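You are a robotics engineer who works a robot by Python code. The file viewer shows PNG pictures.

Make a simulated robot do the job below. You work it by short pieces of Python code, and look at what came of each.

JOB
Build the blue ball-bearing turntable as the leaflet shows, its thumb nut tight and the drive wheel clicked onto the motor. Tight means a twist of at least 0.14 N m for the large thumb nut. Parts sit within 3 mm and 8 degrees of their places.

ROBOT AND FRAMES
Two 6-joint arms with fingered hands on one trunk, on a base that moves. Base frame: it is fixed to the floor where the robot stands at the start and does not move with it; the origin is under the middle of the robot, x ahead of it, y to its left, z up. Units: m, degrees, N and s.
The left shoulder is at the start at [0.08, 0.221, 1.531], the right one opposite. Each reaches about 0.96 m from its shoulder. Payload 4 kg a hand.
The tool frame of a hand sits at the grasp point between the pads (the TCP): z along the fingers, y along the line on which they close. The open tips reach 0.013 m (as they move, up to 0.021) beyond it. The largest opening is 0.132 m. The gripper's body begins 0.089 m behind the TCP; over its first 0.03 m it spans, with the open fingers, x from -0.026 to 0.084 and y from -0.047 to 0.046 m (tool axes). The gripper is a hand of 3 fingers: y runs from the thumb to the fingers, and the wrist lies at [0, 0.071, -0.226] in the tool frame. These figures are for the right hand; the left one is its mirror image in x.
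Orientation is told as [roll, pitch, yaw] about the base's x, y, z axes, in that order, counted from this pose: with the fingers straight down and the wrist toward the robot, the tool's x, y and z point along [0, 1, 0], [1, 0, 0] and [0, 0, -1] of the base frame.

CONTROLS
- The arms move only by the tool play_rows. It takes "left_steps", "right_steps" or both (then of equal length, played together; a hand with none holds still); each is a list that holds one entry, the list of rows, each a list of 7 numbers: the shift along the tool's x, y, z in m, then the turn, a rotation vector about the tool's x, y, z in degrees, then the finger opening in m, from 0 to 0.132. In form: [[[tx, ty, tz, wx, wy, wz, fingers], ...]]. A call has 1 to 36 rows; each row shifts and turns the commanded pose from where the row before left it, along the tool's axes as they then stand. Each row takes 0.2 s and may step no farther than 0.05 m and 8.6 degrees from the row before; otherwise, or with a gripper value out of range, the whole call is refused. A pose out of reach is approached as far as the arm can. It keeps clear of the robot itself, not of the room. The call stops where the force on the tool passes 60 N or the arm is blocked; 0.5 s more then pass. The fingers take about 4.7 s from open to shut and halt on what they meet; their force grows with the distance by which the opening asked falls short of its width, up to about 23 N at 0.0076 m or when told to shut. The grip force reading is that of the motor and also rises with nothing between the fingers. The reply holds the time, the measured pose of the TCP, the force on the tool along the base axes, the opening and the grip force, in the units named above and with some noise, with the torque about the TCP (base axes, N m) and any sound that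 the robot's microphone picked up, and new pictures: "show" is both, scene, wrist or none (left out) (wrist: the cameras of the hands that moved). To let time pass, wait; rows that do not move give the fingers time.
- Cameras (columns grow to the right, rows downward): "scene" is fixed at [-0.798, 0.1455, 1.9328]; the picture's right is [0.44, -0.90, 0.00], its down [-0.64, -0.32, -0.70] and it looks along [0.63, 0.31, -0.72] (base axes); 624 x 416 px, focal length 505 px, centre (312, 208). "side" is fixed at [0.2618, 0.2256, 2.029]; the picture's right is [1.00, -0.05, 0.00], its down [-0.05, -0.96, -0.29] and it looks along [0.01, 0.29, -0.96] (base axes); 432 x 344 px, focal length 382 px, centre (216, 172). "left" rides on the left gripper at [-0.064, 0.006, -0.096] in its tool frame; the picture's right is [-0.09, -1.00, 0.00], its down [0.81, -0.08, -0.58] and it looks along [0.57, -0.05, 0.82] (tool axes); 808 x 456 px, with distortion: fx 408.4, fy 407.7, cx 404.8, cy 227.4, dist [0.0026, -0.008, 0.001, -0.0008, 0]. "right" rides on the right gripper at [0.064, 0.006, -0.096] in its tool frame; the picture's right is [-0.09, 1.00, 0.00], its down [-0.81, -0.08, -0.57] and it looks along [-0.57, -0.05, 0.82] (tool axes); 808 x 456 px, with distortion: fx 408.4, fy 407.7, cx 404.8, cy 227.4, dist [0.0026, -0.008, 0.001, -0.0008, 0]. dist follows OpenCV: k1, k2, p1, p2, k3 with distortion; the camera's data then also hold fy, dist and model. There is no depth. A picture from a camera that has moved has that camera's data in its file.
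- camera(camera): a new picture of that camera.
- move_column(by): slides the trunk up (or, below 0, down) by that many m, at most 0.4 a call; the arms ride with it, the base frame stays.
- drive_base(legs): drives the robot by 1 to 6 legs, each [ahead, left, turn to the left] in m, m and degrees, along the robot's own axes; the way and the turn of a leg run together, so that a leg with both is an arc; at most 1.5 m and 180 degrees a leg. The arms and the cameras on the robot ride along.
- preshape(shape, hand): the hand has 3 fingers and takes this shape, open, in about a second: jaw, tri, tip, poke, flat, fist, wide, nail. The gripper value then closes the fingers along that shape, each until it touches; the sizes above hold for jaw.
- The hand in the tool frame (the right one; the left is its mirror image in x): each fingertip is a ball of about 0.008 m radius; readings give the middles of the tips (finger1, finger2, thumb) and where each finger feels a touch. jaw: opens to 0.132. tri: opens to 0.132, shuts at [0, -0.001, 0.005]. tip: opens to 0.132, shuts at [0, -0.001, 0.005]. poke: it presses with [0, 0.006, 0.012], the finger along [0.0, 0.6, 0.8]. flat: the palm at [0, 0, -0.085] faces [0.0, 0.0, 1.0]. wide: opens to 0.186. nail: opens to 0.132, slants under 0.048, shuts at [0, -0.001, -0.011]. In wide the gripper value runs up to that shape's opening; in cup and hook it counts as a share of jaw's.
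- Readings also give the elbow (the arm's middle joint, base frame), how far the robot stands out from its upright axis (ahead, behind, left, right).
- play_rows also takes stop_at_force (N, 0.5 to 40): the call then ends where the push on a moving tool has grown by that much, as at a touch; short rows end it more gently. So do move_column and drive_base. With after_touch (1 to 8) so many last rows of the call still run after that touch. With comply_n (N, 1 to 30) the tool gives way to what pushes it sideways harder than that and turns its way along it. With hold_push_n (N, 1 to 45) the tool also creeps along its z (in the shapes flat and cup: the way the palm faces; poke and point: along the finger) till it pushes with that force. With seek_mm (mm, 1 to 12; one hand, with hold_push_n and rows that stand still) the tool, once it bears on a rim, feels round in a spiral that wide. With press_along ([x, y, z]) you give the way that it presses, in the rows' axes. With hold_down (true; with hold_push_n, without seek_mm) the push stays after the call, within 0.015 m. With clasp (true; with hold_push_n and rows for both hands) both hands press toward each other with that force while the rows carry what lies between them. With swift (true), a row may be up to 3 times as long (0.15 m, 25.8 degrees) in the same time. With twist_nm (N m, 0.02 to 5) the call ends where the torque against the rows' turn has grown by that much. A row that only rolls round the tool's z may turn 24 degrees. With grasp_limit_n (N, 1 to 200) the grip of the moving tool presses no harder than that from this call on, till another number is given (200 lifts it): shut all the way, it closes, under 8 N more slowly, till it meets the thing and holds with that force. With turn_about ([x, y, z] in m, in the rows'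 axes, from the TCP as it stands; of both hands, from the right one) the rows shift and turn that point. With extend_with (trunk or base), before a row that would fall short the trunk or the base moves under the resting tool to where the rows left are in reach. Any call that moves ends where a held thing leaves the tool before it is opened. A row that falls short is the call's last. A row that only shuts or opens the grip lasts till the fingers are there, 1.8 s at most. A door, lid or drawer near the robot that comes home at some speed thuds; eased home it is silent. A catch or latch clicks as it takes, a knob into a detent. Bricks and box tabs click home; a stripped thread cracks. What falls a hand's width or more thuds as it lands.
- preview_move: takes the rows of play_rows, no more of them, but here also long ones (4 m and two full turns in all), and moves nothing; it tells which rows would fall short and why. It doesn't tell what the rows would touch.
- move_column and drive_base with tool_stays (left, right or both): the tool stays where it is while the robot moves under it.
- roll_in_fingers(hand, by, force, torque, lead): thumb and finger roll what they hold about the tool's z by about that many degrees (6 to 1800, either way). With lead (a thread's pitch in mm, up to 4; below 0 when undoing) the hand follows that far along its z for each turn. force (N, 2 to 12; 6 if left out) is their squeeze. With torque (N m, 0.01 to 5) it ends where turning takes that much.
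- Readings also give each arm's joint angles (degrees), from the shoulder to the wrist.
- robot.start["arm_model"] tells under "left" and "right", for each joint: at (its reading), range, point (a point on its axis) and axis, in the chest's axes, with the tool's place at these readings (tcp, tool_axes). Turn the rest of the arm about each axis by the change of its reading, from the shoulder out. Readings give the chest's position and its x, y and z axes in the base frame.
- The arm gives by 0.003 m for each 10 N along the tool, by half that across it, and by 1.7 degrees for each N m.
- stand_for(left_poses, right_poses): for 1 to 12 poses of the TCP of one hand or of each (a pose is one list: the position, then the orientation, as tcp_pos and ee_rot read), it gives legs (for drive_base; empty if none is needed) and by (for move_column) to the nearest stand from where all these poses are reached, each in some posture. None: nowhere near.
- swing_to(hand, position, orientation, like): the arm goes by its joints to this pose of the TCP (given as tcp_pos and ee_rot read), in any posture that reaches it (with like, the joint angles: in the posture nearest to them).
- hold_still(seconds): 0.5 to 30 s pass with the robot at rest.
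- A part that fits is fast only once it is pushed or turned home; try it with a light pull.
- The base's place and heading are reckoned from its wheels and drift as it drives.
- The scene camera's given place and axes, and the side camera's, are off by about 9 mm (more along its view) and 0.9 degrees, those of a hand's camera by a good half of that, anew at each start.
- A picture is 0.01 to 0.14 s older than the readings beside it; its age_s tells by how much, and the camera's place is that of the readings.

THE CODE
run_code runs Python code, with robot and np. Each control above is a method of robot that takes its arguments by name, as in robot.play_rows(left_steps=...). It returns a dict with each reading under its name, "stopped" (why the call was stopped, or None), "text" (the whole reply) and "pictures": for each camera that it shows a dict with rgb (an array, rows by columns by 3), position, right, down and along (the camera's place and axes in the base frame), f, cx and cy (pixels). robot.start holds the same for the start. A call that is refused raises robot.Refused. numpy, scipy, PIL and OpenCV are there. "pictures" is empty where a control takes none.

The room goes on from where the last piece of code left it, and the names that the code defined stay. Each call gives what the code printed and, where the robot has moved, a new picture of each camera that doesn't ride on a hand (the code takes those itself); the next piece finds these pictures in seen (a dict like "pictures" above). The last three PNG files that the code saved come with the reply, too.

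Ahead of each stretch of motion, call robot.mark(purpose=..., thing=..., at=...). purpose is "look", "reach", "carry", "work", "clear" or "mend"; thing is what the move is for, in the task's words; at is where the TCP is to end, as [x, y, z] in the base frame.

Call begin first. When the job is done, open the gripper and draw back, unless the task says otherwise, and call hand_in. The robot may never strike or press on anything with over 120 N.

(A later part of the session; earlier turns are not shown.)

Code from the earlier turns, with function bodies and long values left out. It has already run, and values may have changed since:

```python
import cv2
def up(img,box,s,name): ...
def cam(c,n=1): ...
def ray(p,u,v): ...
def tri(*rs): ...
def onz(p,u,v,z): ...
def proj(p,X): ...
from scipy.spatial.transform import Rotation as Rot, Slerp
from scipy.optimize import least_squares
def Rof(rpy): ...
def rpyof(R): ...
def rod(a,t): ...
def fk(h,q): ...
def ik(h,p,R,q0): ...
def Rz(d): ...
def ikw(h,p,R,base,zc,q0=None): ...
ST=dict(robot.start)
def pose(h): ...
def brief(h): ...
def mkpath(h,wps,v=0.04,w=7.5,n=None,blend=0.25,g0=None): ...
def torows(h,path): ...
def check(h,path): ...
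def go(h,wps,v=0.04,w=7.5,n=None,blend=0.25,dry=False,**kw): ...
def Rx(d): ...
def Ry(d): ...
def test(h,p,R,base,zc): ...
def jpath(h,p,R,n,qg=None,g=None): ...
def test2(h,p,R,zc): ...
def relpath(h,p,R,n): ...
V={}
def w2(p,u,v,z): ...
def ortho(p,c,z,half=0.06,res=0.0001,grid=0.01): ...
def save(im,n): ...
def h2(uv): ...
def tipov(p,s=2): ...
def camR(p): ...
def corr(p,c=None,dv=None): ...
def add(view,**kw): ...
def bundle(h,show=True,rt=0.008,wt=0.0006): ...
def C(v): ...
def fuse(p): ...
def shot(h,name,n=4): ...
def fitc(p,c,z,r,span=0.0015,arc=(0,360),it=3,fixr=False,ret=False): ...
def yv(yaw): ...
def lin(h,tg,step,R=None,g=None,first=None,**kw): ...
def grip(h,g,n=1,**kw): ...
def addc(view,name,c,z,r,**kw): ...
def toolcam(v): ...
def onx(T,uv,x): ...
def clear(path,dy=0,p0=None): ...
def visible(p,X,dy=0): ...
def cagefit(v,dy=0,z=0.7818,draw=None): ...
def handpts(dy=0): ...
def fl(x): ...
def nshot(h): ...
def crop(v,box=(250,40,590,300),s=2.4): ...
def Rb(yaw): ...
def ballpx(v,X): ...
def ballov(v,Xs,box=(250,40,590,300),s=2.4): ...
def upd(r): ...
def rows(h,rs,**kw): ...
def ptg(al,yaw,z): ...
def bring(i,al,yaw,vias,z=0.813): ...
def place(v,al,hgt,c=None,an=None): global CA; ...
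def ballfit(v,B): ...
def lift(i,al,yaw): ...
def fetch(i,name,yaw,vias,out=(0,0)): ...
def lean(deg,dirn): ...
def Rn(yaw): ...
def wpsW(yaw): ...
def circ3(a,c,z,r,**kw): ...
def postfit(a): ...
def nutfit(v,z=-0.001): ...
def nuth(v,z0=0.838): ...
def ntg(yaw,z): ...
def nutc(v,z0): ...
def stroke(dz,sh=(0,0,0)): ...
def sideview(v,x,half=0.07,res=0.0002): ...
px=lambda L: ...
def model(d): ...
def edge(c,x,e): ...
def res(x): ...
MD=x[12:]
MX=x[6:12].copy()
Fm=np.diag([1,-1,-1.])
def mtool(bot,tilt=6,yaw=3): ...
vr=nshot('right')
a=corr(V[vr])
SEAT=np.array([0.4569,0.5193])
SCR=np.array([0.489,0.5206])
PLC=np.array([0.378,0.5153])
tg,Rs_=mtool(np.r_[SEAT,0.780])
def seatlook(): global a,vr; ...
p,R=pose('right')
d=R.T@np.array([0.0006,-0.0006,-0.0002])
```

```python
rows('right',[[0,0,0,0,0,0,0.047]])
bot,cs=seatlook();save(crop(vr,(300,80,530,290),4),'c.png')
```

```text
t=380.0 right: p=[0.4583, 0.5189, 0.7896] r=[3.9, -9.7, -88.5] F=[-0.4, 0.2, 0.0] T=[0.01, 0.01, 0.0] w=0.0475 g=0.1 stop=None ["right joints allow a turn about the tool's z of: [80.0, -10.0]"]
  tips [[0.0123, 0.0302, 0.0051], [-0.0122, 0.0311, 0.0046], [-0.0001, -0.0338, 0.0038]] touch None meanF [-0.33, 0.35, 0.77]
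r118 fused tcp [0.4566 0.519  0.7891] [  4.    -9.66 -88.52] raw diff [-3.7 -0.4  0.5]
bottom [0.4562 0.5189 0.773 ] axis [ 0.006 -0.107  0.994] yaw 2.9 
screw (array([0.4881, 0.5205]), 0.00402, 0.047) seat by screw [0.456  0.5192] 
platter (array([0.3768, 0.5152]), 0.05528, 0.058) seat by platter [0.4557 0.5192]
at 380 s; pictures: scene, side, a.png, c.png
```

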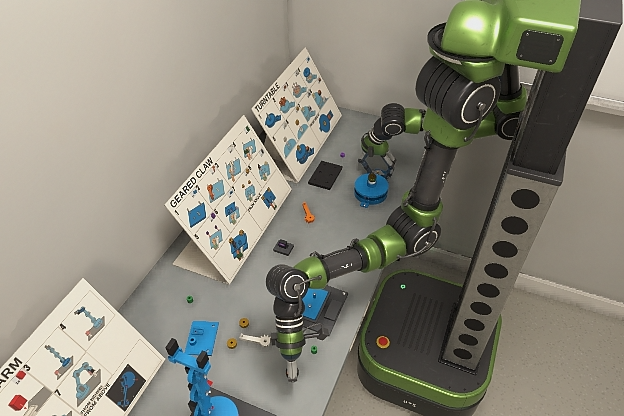

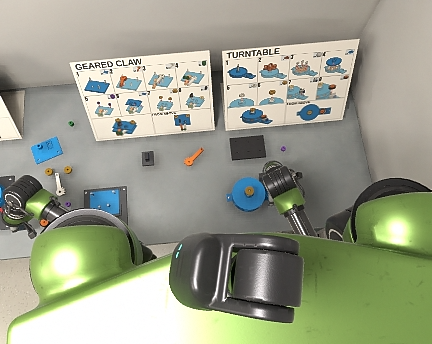

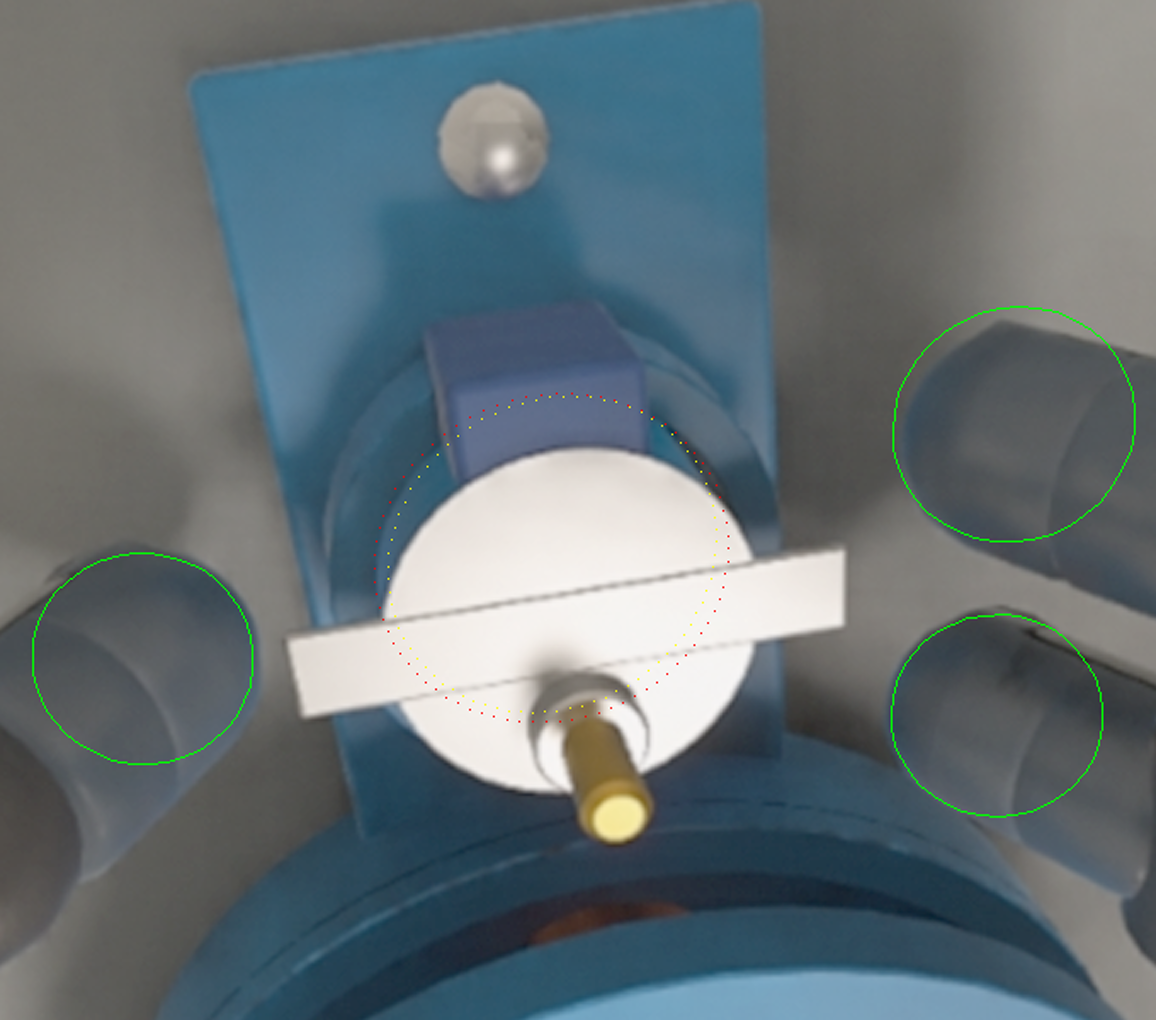

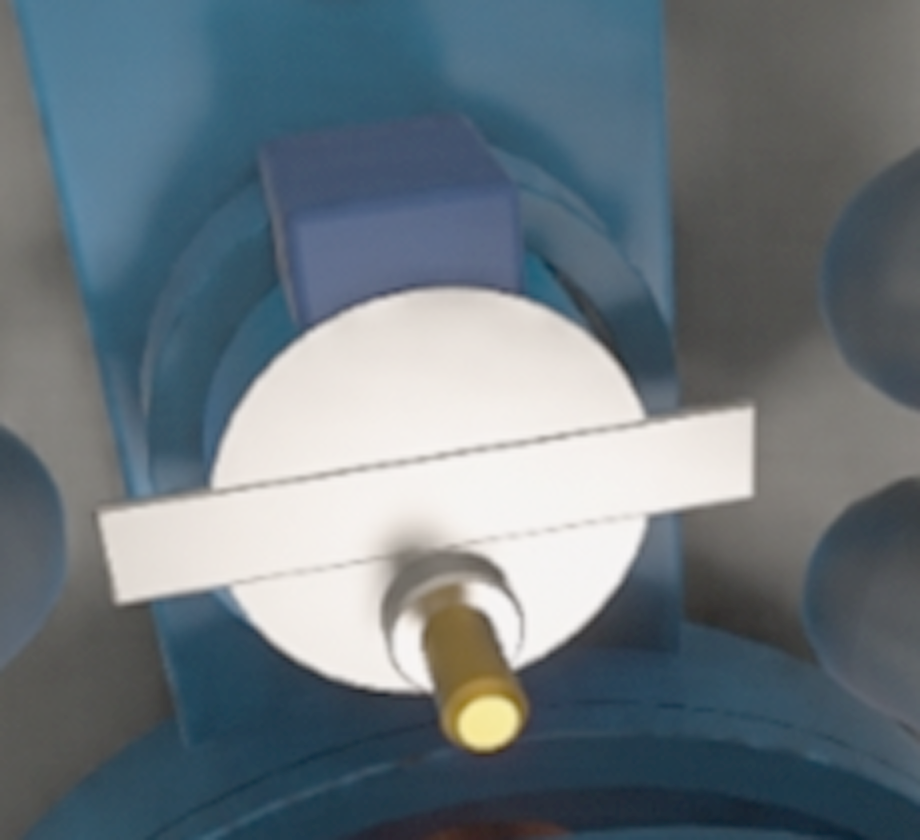

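```python
px2=lambda L:np.array([[300+(u+.5)/4-.5,80+(v+.5)/4-.5] for u,v in L])
ob=px2([(98,513),(117,605),(753,495),(486,723),(289,222),(519,190),(259,144),(466,113),(754,405)])
e=px2([(213,480),(260,365),(350,305),(460,287),(570,318),(640,405),(630,570),(560,650),(270,645),(360,690)])
c=toolcam(vr);M=model(MD)
s_=least_squares(lambda xx:list((proj(c,xx[:3]+Rot.from_rotvec(xx[3:]).apply(M))-ob).ravel())+edge(c,xx,e),np.zeros(6),x_scale=np.r_[[.001]*3,[.05]*3]);xx=s_.x
t,R=a['tcp'];Rw=R@Fm@Rot.from_rotvec(xx[3:]).as_matrix();top=t+R@Fm@xx[:3]
print('rms',np.std(s_.fun),'top',top,'axis',Rw[:,2],'yaw',np.degrees(np.arctan2(Rw[1,0],Rw[0,0])),'shaft tip',top+Rw@M[3])
```

```text
rms 0.9858833353540006 top [0.4564 0.5197 0.7861] axis [0.0223 0.0064 0.9997] yaw 2.0030352851138935 shaft tip [0.4487 0.5195 0.7993]
at 380 s; pictures: none, as the robot has not moved
```

```python
SH=np.array([0.4487,0.5195,0.7985])
p,R=pose('right')
wr=[(p-R[:,2]*0.035,R,0.047,0.018),((0.58,0.555,0.86),Rof([0,0,235]),0.047),((0.71,0.555,0.87),Rof([0,0,205]),0.047)]
go('right',wr,dry=True)
pr=[(np.array(w[0],float),w[1],w[2]) for w in wr]
for yw in (-70,-87,-100):
    pl_=[(pose('left')[0],pose('left')[1],.05)]*3+[(np.array([-0.1,0.55,0.87]),Rof([0,0,5]),.05),(np.array([0.3,0.56,0.88]),Rof([0,0,-55]),.05),(np.r_[SH[:2],0.86],Rof([0,0,yw]),.05),(np.r_[SH[:2],0.80],Rof([0,0,yw]),.05)]
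    rl=torows('left',pl_);rr=torows('right',pr+[pr[-1]]*4)
    print(yw,robot.preview_move(left_steps=[rl],right_steps=[rr])['text'].split('\n')[:2])
```

```text
right rows 13 min margin 11.5 [ -17.  -25.    0.  124.  -14.  -71. -161.] err 0.0 end [  30.  -16.    0.  124.  -24.  -76. -144.]
dry right hand would fall short: row 10, 11, 12, 13 (row 10: the arm would meet the robot's body; short by 0.018 m and 4.0 degrees; another posture of the arm reaches the last pose; with extend_with the robot looks for a place from which the rows are in reach)
right fingertips at the last pose, as now bent (base frame): [[0.689, 0.531, 0.865], [0.679, 0.553, 0.865], [0.742, 0.569, 0.866]]
-70 ["right hand would fall short: row 3, 4, 5, 6, 7 (row 3: the arm would meet the robot's body; short by 0.089 m and 21.0 degrees; another posture of the arm reaches the last pose; with extend_with the robot looks for a place from which the rows are in reach)", 'left fingertips at the last pose, as now bent (base frame): [[0.449, 0.484, 0.795], [0.472, 0.493, 0.795], [0.438, 0.551, 0.797]]']
-87 ["right hand would fall short: row 3, 4, 5, 6, 7 (row 3: the arm would meet the robot's body; short by 0.089 m and 21.0 degrees; another posture of the arm reaches the last pose; with extend_with the robot looks for a place from which the rows are in reach)", 'left fingertips at the last pose, as now bent (base frame): [[0.439, 0.485, 0.795], [0.463, 0.488, 0.795], [0.448, 0.553, 0.797]]']
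-100 ["right hand would fall short: row 3, 4, 5, 6, 7 (row 3: the arm would meet the robot's body; short by 0.089 m and 21.0 degrees; another posture of the arm reaches the last pose; with extend_with the robot looks for a place from which the rows are in reach)", 'left fingertips at the last pose, as now bent (base frame): [[0.432, 0.488, 0.795], [0.456, 0.485, 0.795], [0.455, 0.552, 0.797]]']
at 380 s; pictures: scene, side
```

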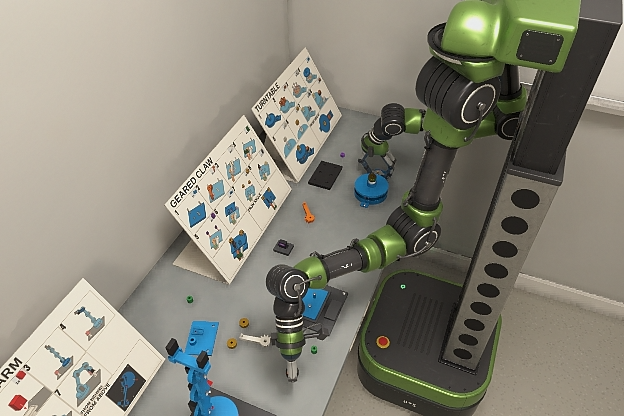

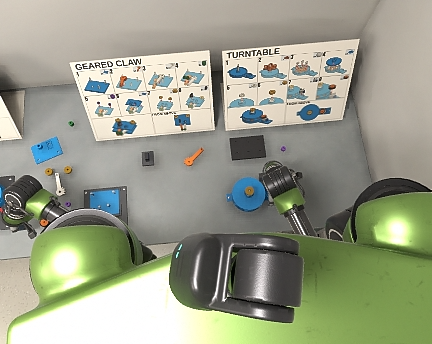

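```python
for end,yr in (((0.71,0.62,0.88),205),((0.71,0.66,0.88),205)):
    wr=[(p-R[:,2]*0.035,R,0.047,0.018),((0.56,0.61,0.865),Rof([0,0,235]),0.047),(end,Rof([0,0,yr]),0.047)]
    go('right',wr,dry=True)
    pr=mkpath('right',wr)
    for yw in (-70,-87,-100):
        pl_=[(pose('left')[0],pose('left')[1],.05)]*len(pr)+[(np.array([-0.1,0.55,0.87]),Rof([0,0,15]),.05),(np.array([0.1,0.57,0.87]),Rof([0,0,-20]),.05),(np.array([0.3,0.56,0.88]),Rof([0,0,-55]),.05),(np.r_[SH[:2],0.86],Rof([0,0,yw]),.05),(np.r_[SH[:2],0.80],Rof([0,0,yw]),.05)]
        rl=torows('left',pl_);rr=torows('right',pr+[pr[-1]]*5)
        print(yw,robot.preview_move(left_steps=[rl],right_steps=[rr])['text'].split('\n')[:1])
```

```text
right rows 13 min margin 11.4 [ -17.  -25.    0.  124.  -14.  -72. -161.] err 0.0 end [  25.   -7.    0.  118.  -26.  -80. -140.]
dry every row is in reach
right fingertips at the last pose, as now bent (base frame): [[0.689, 0.596, 0.875], [0.679, 0.618, 0.875], [0.742, 0.634, 0.876]]
-70 ['every row is in reach']
-87 ['every row is in reach']
-100 ['every row is in reach']
right rows 13 min margin 11.4 [ -17.  -25.    0.  124.  -14.  -72. -161.] err 0.0 end [  23.   -1.    0.  112.  -27.  -81. -138.]
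dry every row is in reach
right fingertips at the last pose, as now bent (base frame): [[0.689, 0.636, 0.874], [0.679, 0.658, 0.874], [0.742, 0.674, 0.875]]
-70 ['every row is in reach']
-87 ['every row is in reach']
-100 ['every row is in reach']
at 380 s; pictures: scene, side
```

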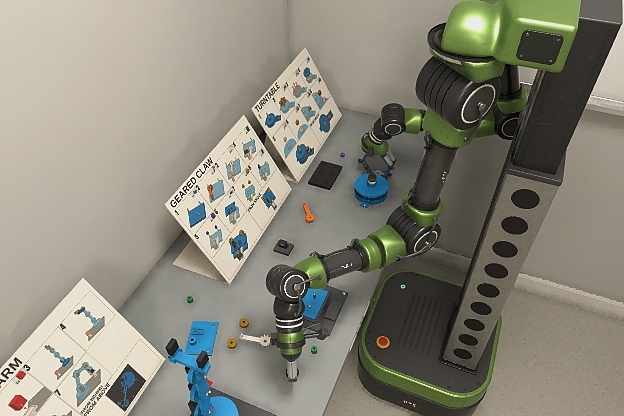

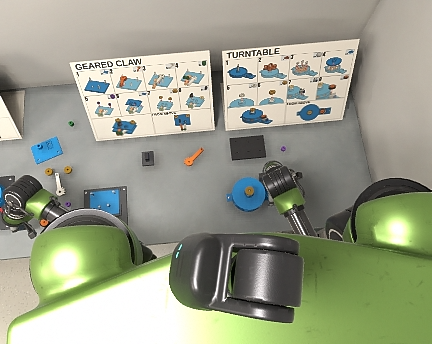

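```python
p,R=pose('right')
robot.mark(purpose='clear',thing='motor',at=[0.71,0.62,0.88])
go('right',[(p-R[:,2]*0.042,R,0.047,0.016),((0.56,0.61,0.865),Rof([0,0,235]),0.047),((0.71,0.62,0.88),Rof([0,0,205]),0.047)])
vl=nshot('left');a=corr(V[vl]);c,r_,m=fitc(a,(-0.301,0.458),0.772,0.016,arc=(40,200),span=0.002);c2=fitc(a,c,0.762,0.016,arc=(230,370));print(c,r_,m,c2)
WH=(c+c2[0])/2;tg=np.r_[WH,0.7795]-0.0012*yv(30)
robot.mark(purpose='reach',thing='drive wheel',at=[float(tg[0]),float(tg[1]),0.775])
lin('left',tg,0.005,R=Rof([0,0,30]),g=0.042,first=4,stop_at_force=4)
vl=nshot('left');a=corr(V[vl]);save(tipov(a,1.5),'a.png')
c,r_,m=fitc(a,WH,0.772,0.016,arc=(40,200),span=0.002);t,R=a['tcp'];print(c,r_,m,'in tool',R.T@(np.r_[c,0.772]-t),ST['left_fingertips'])
```

```text
right rows 14 min margin 10.9 [ -18.  -25.    0.  124.  -13.  -72. -161.] err 0.0 end [  25.   -7.    0.  118.  -26.  -80. -140.]
t=383.3 right: p=[0.7122, 0.6196, 0.8807] r=[0.2, -0.1, -154.6] F=[-0.1, -0.5, 0.6] T=[0.01, 0.03, 0.01] w=0.047 g=0.0 stop=None ["right joints allow a turn about the tool's z of: [60.0, -20.0]"]
l119 fused tcp [-0.3019  0.4549  0.8158] [ 0.08 -0.16 29.79] raw diff [-0.3 -1.6 -1.2]
[-0.3009  0.4578] 0.01612 0.024 (array([-0.301,  0.458]), 0.01618, 0.041)
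t=385.5 left: p=[-0.3009, 0.457, 0.779] r=[0.1, -0.1, 29.8] F=[1.0, 0.0, 0.1] T=[0.0, -0.05, -0.04] w=0.0415 g=0.0 stop=None ["left joints allow a turn about the tool's z of: [50.0, -60.0]"]
l120 fused tcp [-0.3017  0.457   0.7789] [ 0.04 -0.13 29.8 ] raw diff [ 0.8 -1.4  0.2]
[-0.3007  0.4579] 0.01612 0.03 in tool [0.0003 0.0013 0.0069] [[-0.0116, 0.0297, 0.005], [0.0124, 0.0288, 0.0052], [-0.0002, -0.0311, 0.0049]]
at 385 s; pictures: scene, side, a.png
```

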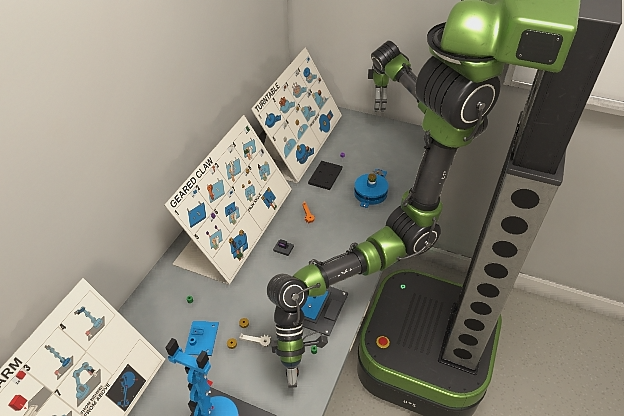

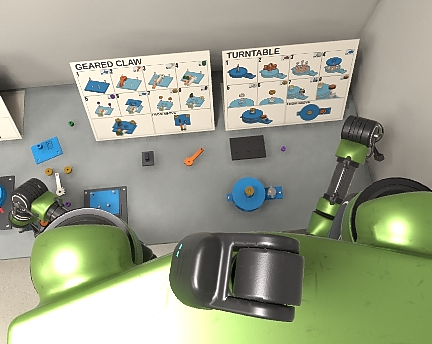

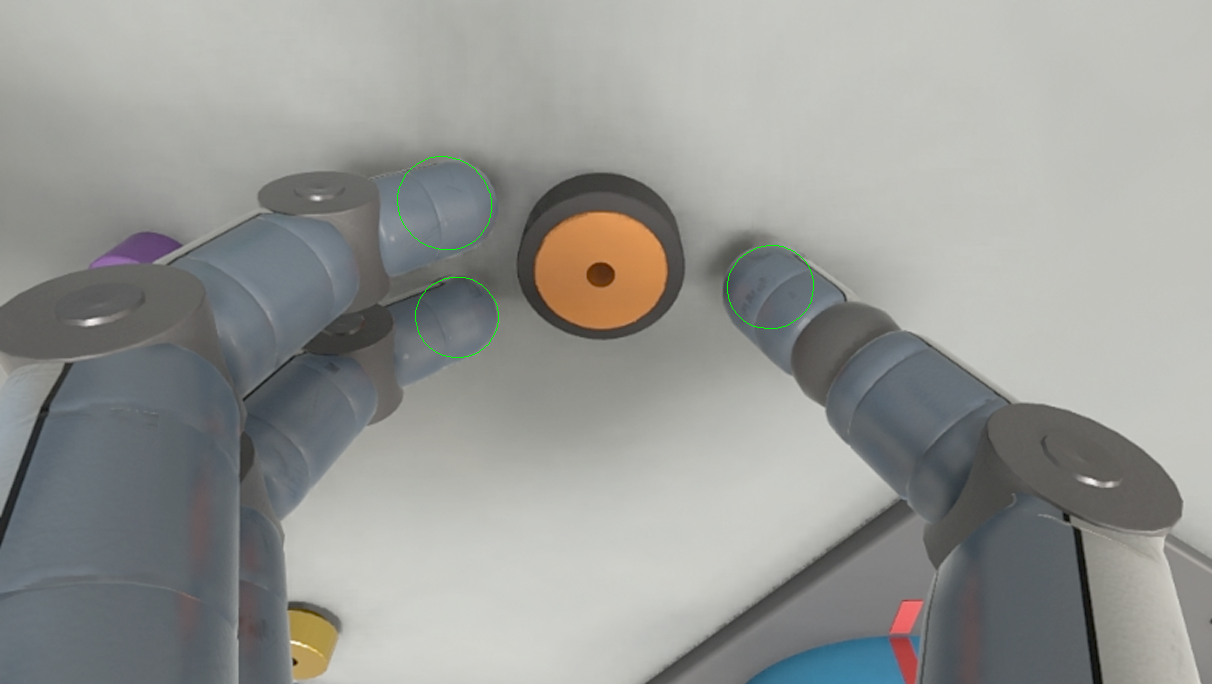

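```python
rows('left',[[0,0,0.002,0,0,0,0.042],[0,0,0.001,0,0,0,0.042]]+[[0,0,0,0,0,0,0.042]]*3+[[0,0,0,0,0,0,0.0]]*4,hold_push_n=3,grasp_limit_n=8)
vl=nshot('left');a=corr(V[vl]);save(tipov(a,1.5),'a.png');VG=vl
c,r_,m=fitc(a,WH,0.772,0.0127,span=0.0015);t,R=a['tcp'];print(c,r_,m,'in tool',R.T@(np.r_[c,0.772]-t))
```

```text
t=388.4 left: p=[-0.3011, 0.4576, 0.7741] r=[0.1, -0.1, 29.8] F=[0.3, 0.3, 1.7] T=[-0.02, -0.01, 0.01] w=0.0282 g=8.2 stop=None ["left joints allow a turn about the tool's z of: [50.0, -70.0]"]
  tips [[-0.0123, 0.0202, 0.0051], [0.0118, 0.0195, 0.0047], [0.0005, -0.0218, 0.003]] touch [[-0.0095, 0.0149, 0.0063], [0.008, 0.0155, 0.006], [-0.0003, -0.0163, 0.0041]] meanF [-0.04, -0.08, 2.71]
l121 fused tcp [-0.302   0.4575  0.7739] [ 0.15 -0.18 29.8 ] raw diff [ 0.6 -1.8  0.4]
[-0.3022  0.4586] 0.01276 0.054 in tool [0.001  0.0003 0.0019]
at 388 s; pictures: scene, side, a.png
```

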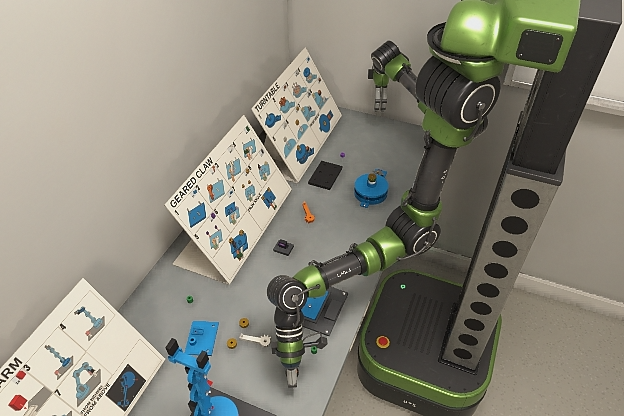

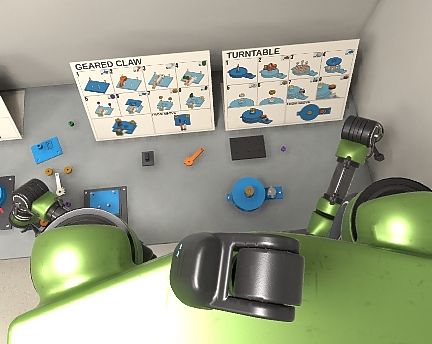

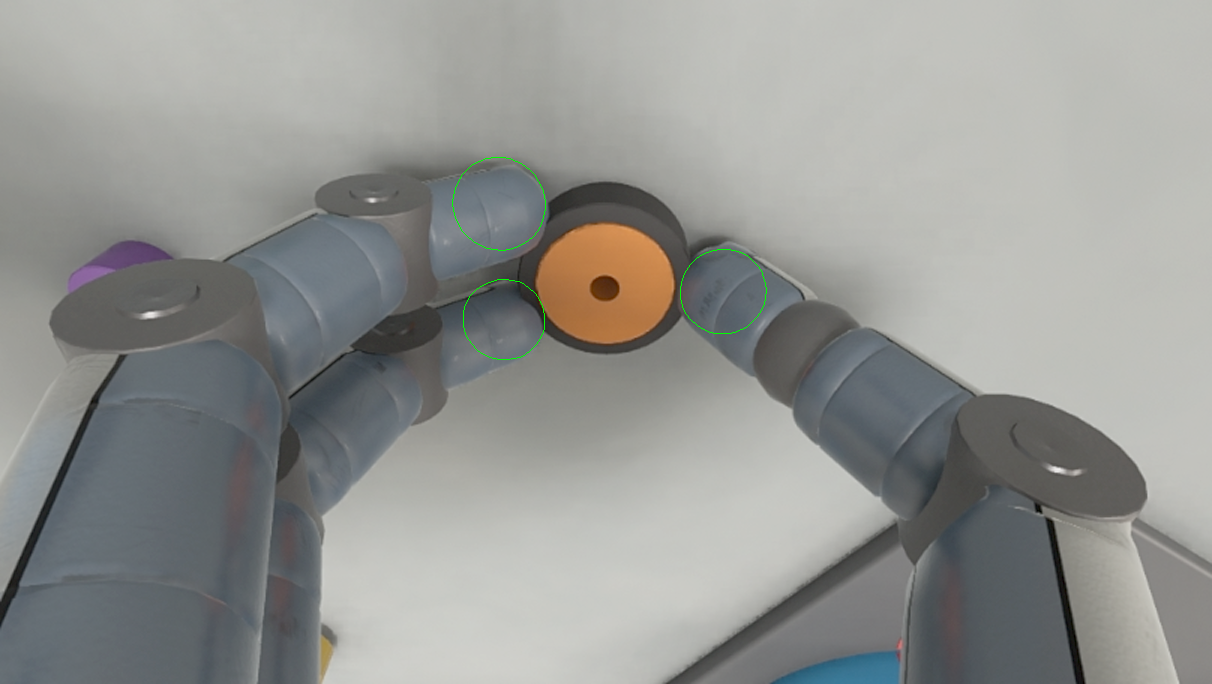

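```python
robot.mark(purpose='carry',thing='drive wheel',at=[0.449,0.52,0.81])
p,R=pose('left')
lin('left',p+np.array([0.001,0.001,0.012]),0.004)
vl=nshot('left');save(np.hstack([crop(VG,(300,90,510,270),4),crop(vl,(300,90,510,270),4)]),'a.png');print(ST['left_fingertips'],ST.get('left_touch'))
Rw_=Rof([0,0,-75])
wl=[((-0.27,0.485,0.825),Rof([0,0,28]),None,0.022),((-0.12,0.575,0.85),Rof([0,0,10]),None),((0.33,0.58,0.87),Rof([0,0,-58]),None),((0.445,0.53,0.86),Rof([0,0,-73]),None,0.03),((*SH[:2],0.845),Rw_,None,0.015)]
go('left',wl,v=0.04,dry=True)
```

```text
t=389.6 left: p=[-0.3007, 0.4573, 0.7844] r=[0.1, -0.1, 29.8] F=[-0.6, -1.1, 0.4] T=[-0.01, -0.01, 0.0] w=0.0282 g=8.1 stop=None ["left joints allow a turn about the tool's z of: [50.0, -60.0]"]
l122 fused tcp [-0.3007  0.4574  0.7844] [ 0.12 -0.13 29.75] raw diff [ 0.2 -0.   0.1]
[[-0.0123, 0.0202, 0.0051], [0.0118, 0.0195, 0.0047], [0.0005, -0.0218, 0.003]] [[-0.0079, 0.0137, 0.0038], [0.0091, 0.0139, 0.0054], [-0.0003, -0.0151, 0.0028]]
left rows 26 min margin 14.3 [ -39.   -7.    0.  115.  -40. -101. -106.] err 0.0 end [ -67.    7.    0.   96.  -39.  -94. -107.]
dry every row is in reach
left fingertips at the last pose, as now bent (base frame): [[0.443, 0.501, 0.84], [0.466, 0.508, 0.84], [0.444, 0.544, 0.842]]
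at 390 s; pictures: scene, side, a.png
```

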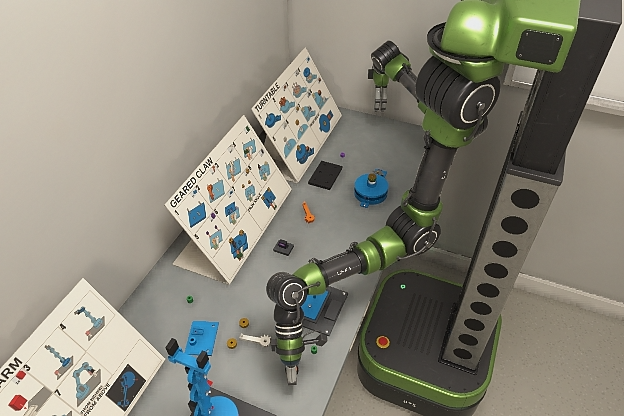

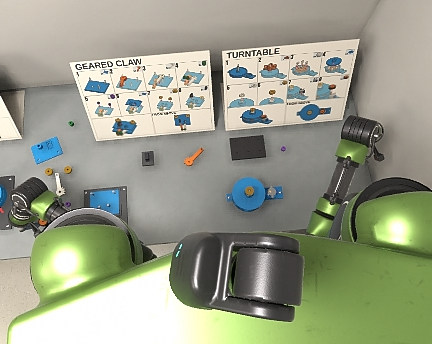

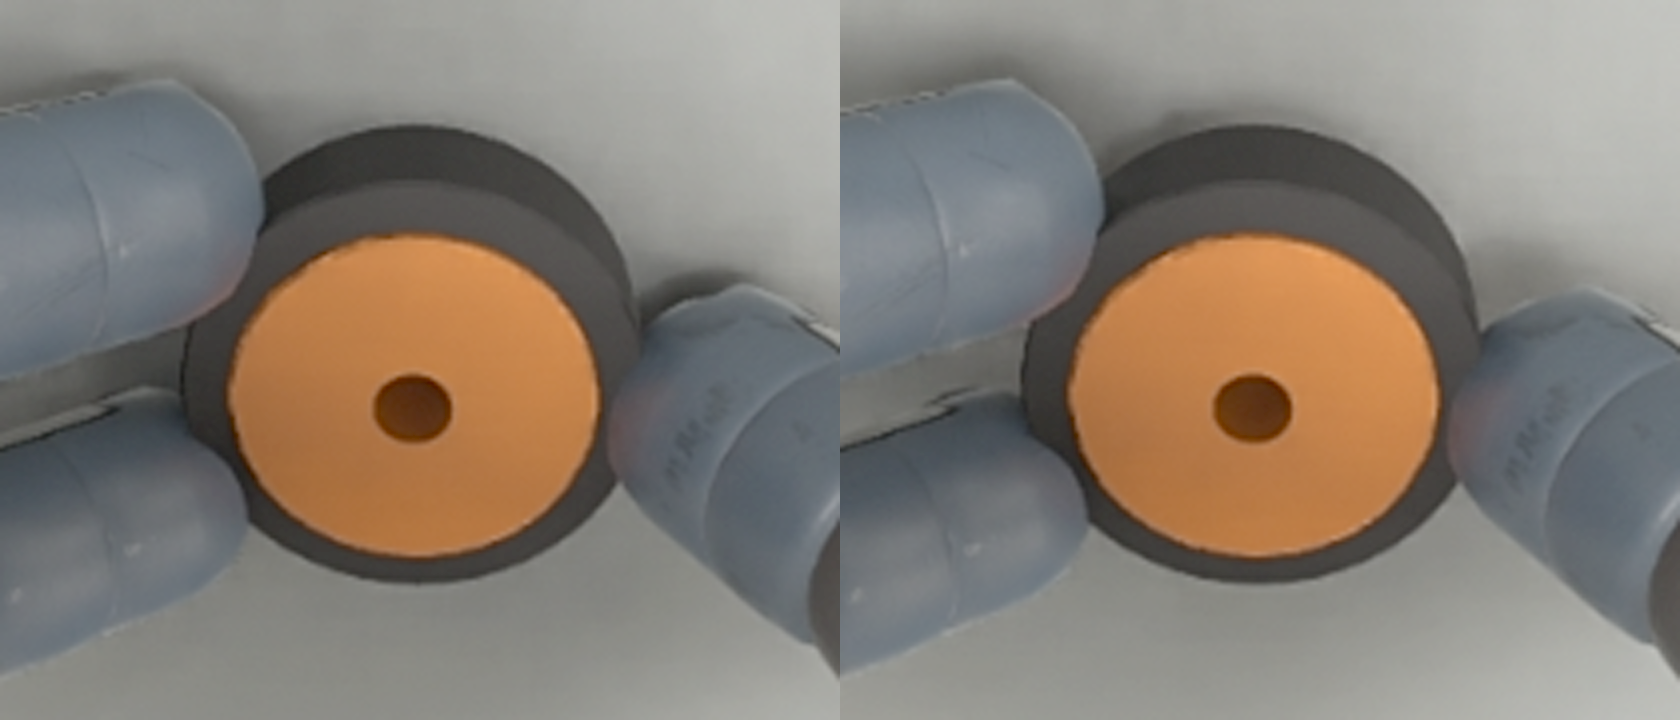

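```python
wl=[((-0.27,0.485,0.825),Rof([0,0,28]),None,0.022),((-0.12,0.575,0.85),Rof([0,0,10]),None),((0.35,0.58,0.872),Rof([0,0,-60]),None),((SH[0]+0.005,SH[1]+0.002,0.85),Rw_,None,0.028)]
go('left',wl,v=0.04)
vl=nshot('left');a=corr(V[vl]);save(tipov(a,1.5),'a.png');save(np.hstack([crop(VG,(300,30,510,270),4),crop(vl,(300,30,510,270),4)]),'b.png')
save(ortho(a,SH[:2],0.7985,0.035,0.0001),'c.png')
```

```text
left rows 25 min margin 13.8 [ -41.   -6.    0.  115.  -41. -101. -106.] err 0.0 end [ -67.    8.    0.   96.  -39.  -94. -107.]
t=395.1 left: p=[0.4564, 0.5241, 0.8485] r=[-0.3, 0.1, -74.7] F=[0.3, 0.0, 0.1] T=[0.0, -0.01, -0.01] w=0.0279 g=8.0 stop=None ["left joints allow a turn about the tool's z of: [60.0, -30.0]"]
l123 fused tcp [0.4557 0.5253 0.8485] [ -0.34   0.09 -74.72] raw diff [-0.6 -2.8 -0.1]
at 395 s; pictures: scene, side, a.png, b.png, c.png
```

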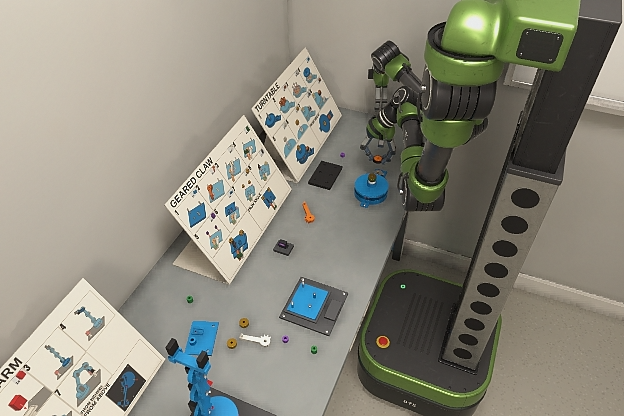

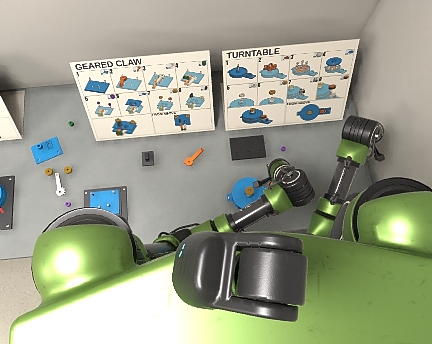

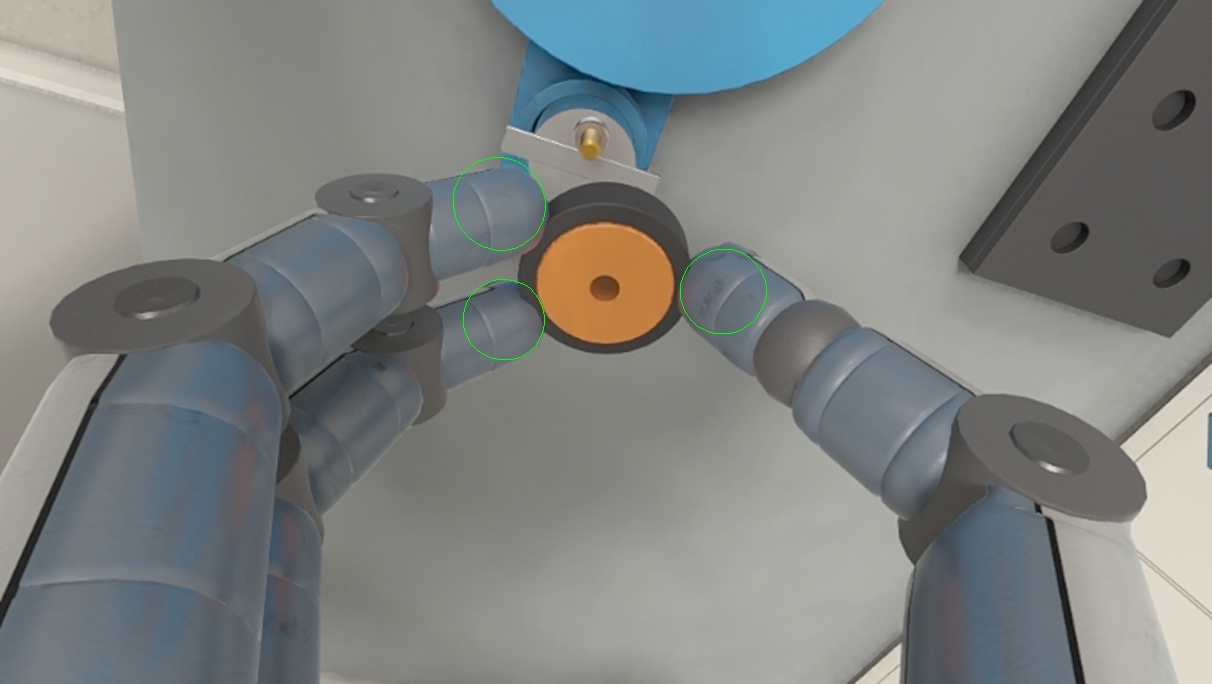

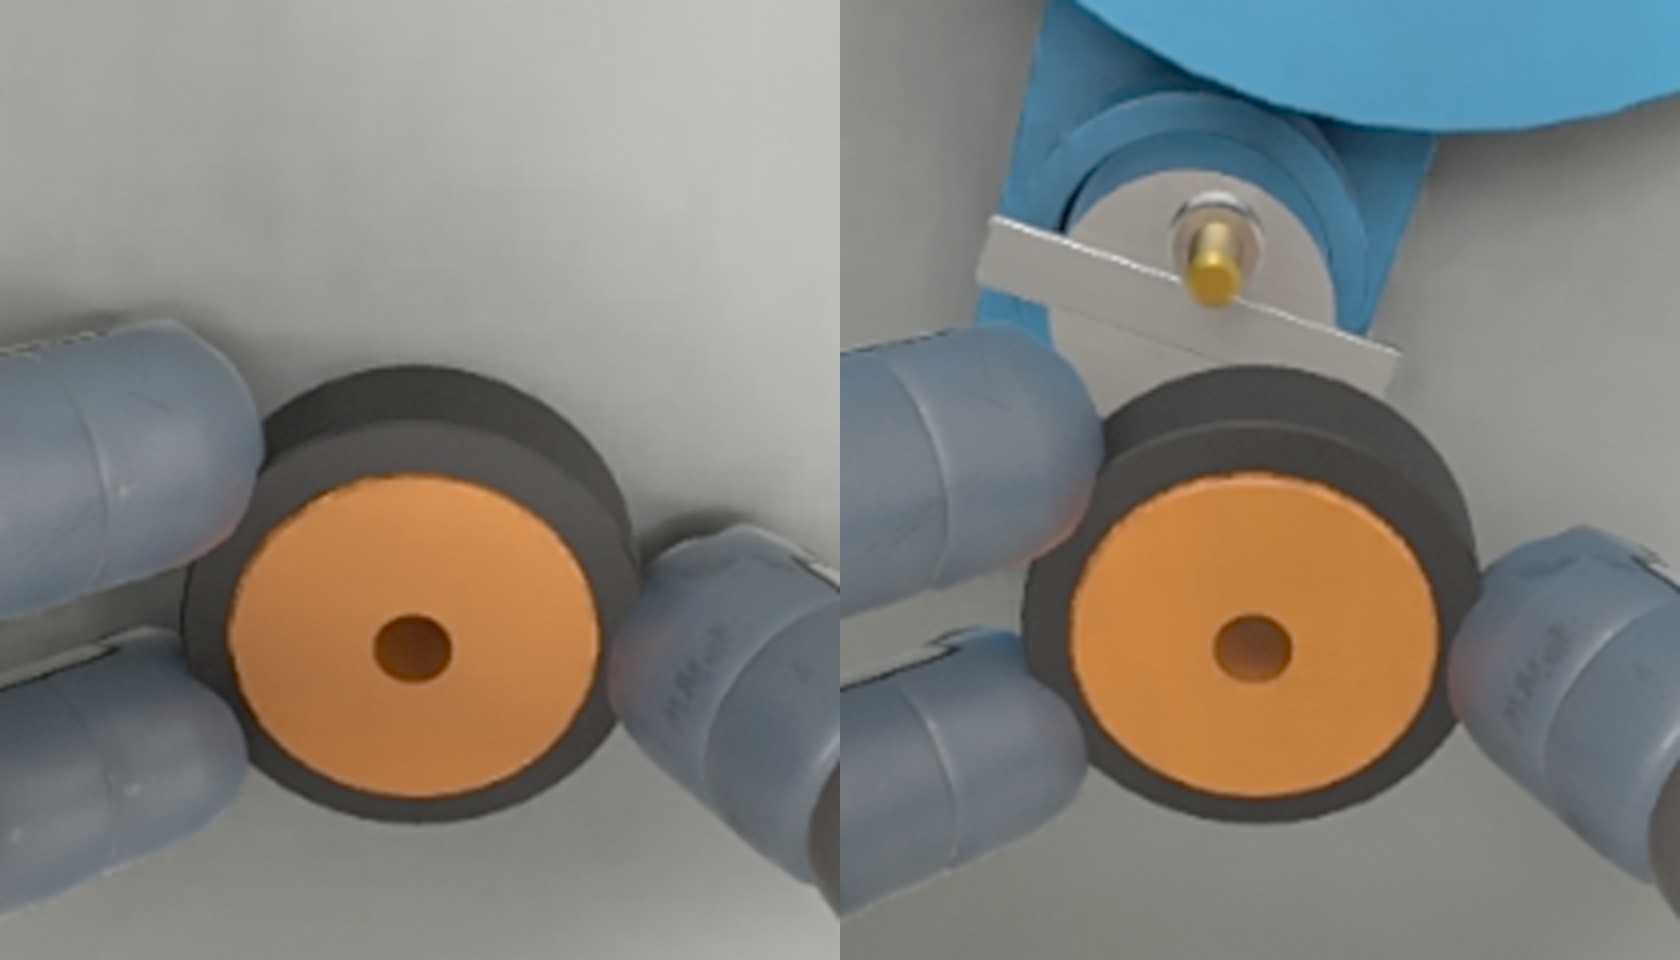

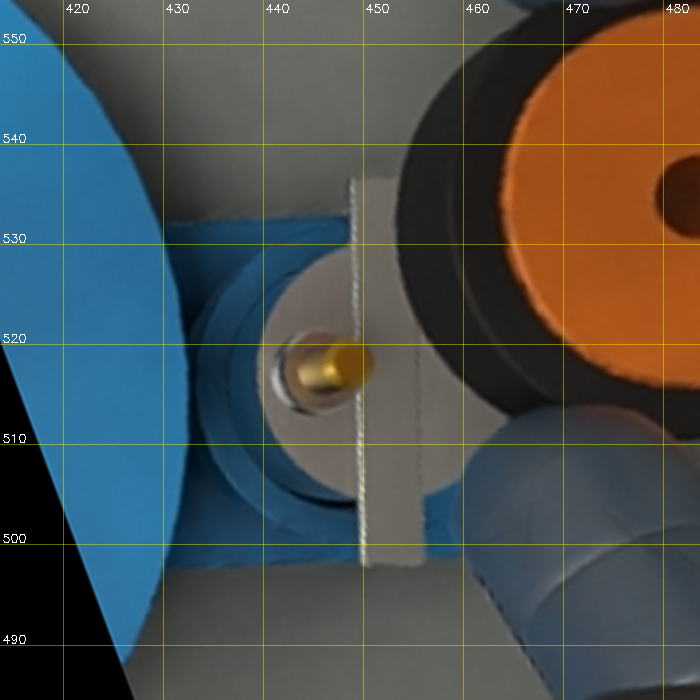

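```python
tc=toolcam(vl)
X1,m1=circ3(tc,(0.0005,0),-0.002,0.016,arc=[(-25,55),(120,215)],span=0.0012);X2,m2=circ3(tc,(0.0005,0),-0.012,0.016,arc=[(100,215)],span=0.0012)
print('top',X1,m1,'bottom',X2,m2,fitc(tc,(0.0005,0),X1[2]-0.0095,0.016,arc=[(100,215)],fixr=True),'hole',fitc(tc,(0.001,0),X1[2]+0.0005,0.0027,span=0.001))
sh=fitc(a,(0.4486,0.5181),0.798,0.0025,span=0.0008,arc=(-85,110),fixr=True);pl0=fitc(a,PLC,0.7985,0.055,span=0.002,arc=(-25,55),fixr=True);mt0=fitc(a,(0.4565,0.5185),0.7855,0.014,span=0.0012,arc=(110,250));rg0=fitc(a,(0.4565,0.5185),0.7735,0.0185,span=0.0012,arc=(120,240),fixr=True)
print('shaft',sh,'platter',pl0,'motor top',mt0,'ring',rg0,np.linalg.norm(sh[0]-pl0[0]))
WT=Fm@X1;SH[:2]=sh[0]
tg=np.r_[SH[:2]+[0.0002,0],0.7985+0.010+0.004]-Rw_@WT;print(tg)
lin('left',tg,0.005,R=Rw_,first=4,stop_at_force=3)
def wheellook():
    global vl,a
    vl=nshot('left');a=corr(V[vl]);t,R=a['tcp'];tc=toolcam(vl)
    X,m=circ3(tc,X1[:2],X1[2],0.016,arc=[(-25,55),(120,215)],span=0.0012);w=t+R@Fm@X
    pl=fitc(a,pl0[0],0.7985,0.055,span=0.002,arc=[(-35,-22),(25,60)],fixr=True);s=SH[:2]+pl[0]-pl0[0]
    print('wheel top',w.round(4),'in tool',X.round(4),m,'platter',pl,'shaft',s,'off mm',((w[:2]-s)*1e3).round(2))
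    save(tipov(a,1.5),'a.png');save(crop(vl,(280,50,530,280),4),'b.png');return w,s
w_,s_=wheellook()
```

```text
top [-0.0001 -0.0002 -0.0012] 0.046 bottom [-0.0008 -0.0005 -0.0086] 0.038 (array([-0.0001, -0.0003]), 0.016, 0.039) hole (array([ 0.0005, -0.0005]), 0.00276, 0.027)
shaft (array([0.4487, 0.5181]), 0.0025, 0.051) platter (array([0.3775, 0.5141]), 0.055, 0.031) motor top (array([0.457 , 0.5185]), 0.01433, 0.04) ring (array([0.4569, 0.5179]), 0.0185, 0.066) 0.07133530414434512
[0.4489 0.5184 0.8137]
t=397.2 left: p=[0.448, 0.5178, 0.8139] r=[0.1, 0.1, -74.7] F=[0.0, 0.5, -1.1] T=[0.01, 0.0, -0.03] w=0.0267 g=8.2 stop=None ["left joints allow a turn about the tool's z of: [60.0, -40.0]"]
l124 fused tcp [0.4477 0.518  0.8144] [  0.13   0.08 -74.7 ] raw diff [-0.6 -0.7 -0.9]
wheel top [0.4475 0.5181 0.8129] in tool [-0.0001  0.0001 -0.0015] 0.03 platter (array([0.3784, 0.514 ]), 0.055, 0.073) shaft [0.4496 0.5181] off mm [-2.07  0.03]
at 397 s; pictures: scene, side, a.png, b.png
```

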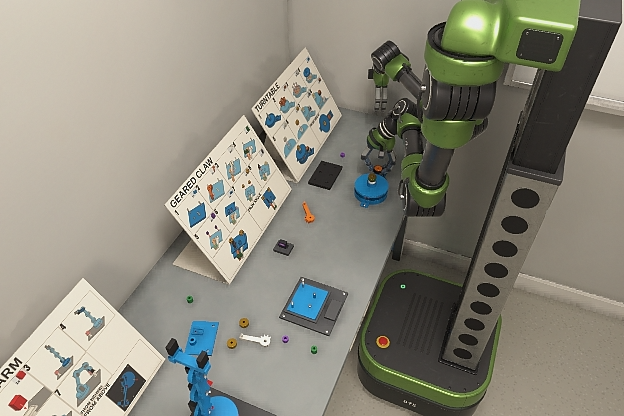

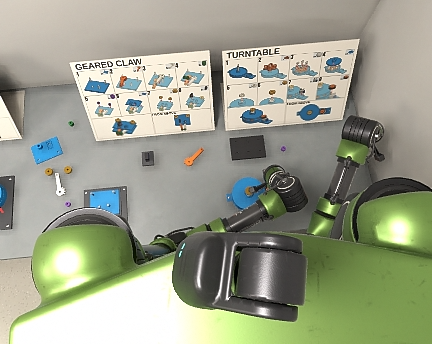

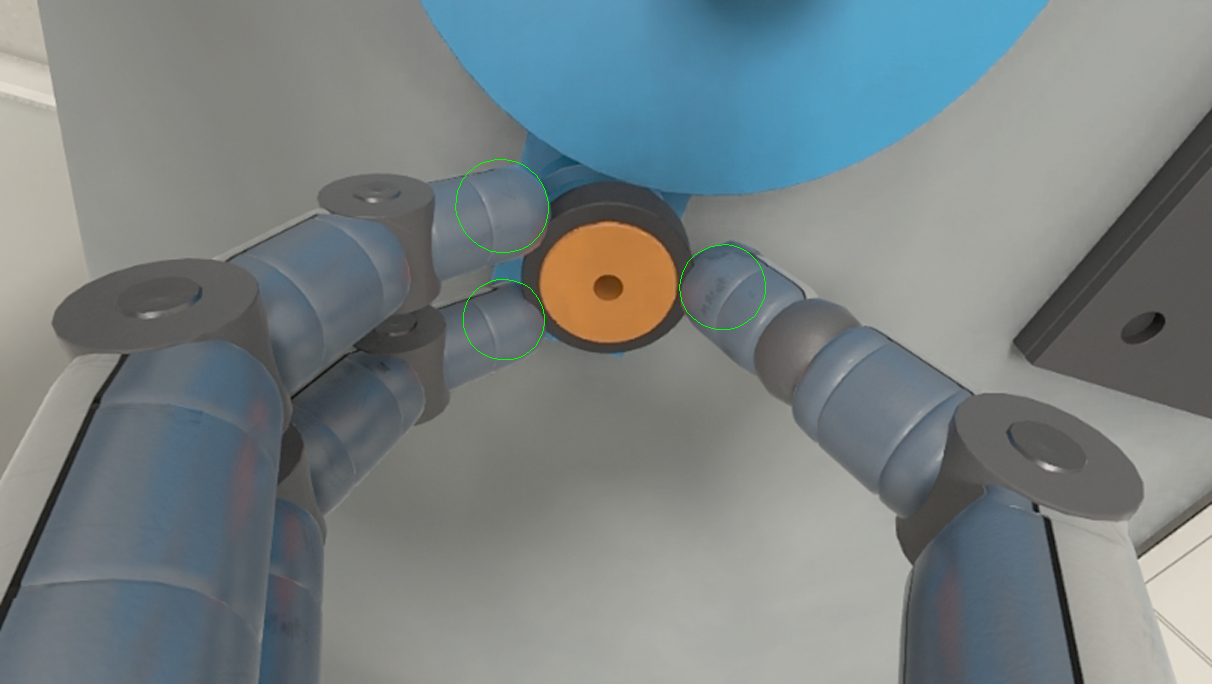

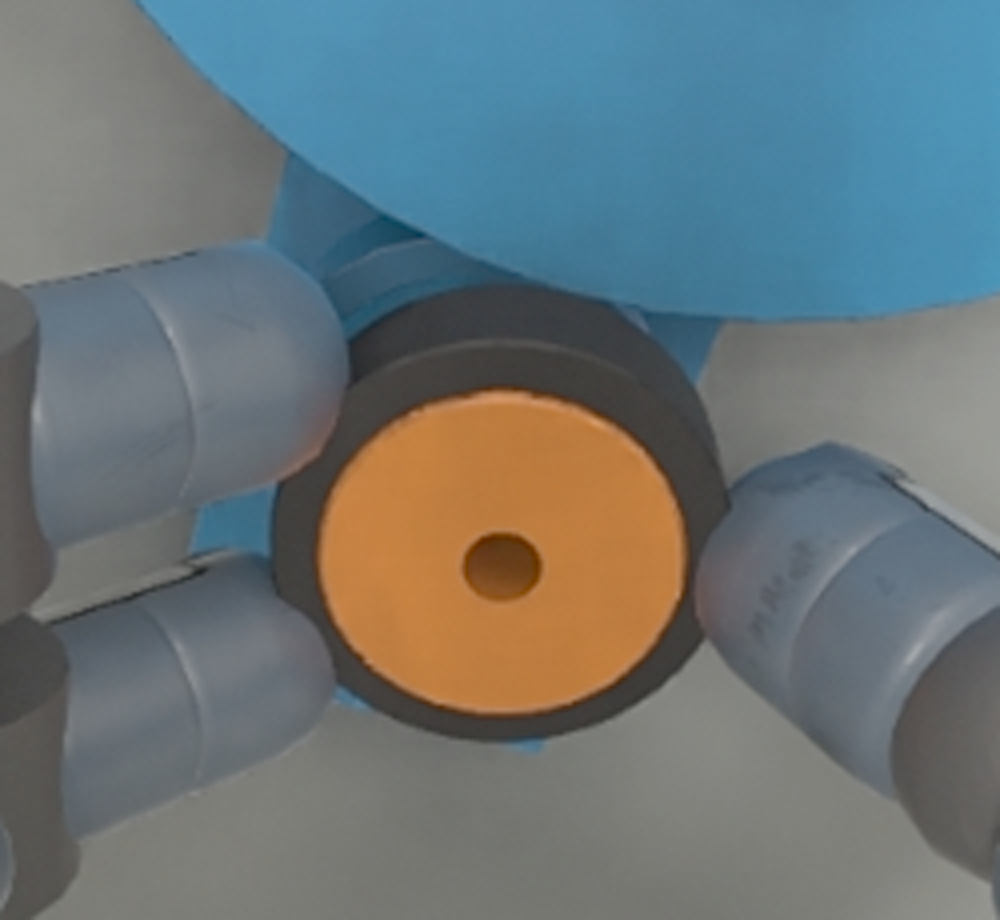

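```python
p,R=pose('left')
lin('left',p+np.array([0.0019,0.0001,-0.0025]),0.0012,first=2,stop_at_force=3)
w_,s_=wheellook()
```

```text
t=398.4 left: p=[0.4492, 0.5193, 0.8108] r=[0.1, 0.1, -74.7] F=[-1.5, 0.1, 0.4] T=[-0.02, 0.01, 0.0] w=0.0267 g=7.7 stop=None ["left joints allow a turn about the tool's z of: [60.0, -40.0]"]
l125 fused tcp [0.4506 0.5189 0.8114] [  0.09   0.1  -74.66] raw diff [ 2.5  1.6 -1.2]
wheel top [0.4504 0.5189 0.81  ] in tool [-0.0002  0.0001 -0.0014] 0.031 platter (array([0.3789, 0.5143]), 0.055, 0.035) shaft [0.4501 0.5183] off mm [0.35 0.62]
at 398 s; pictures: scene, side, a.png, b.png
```

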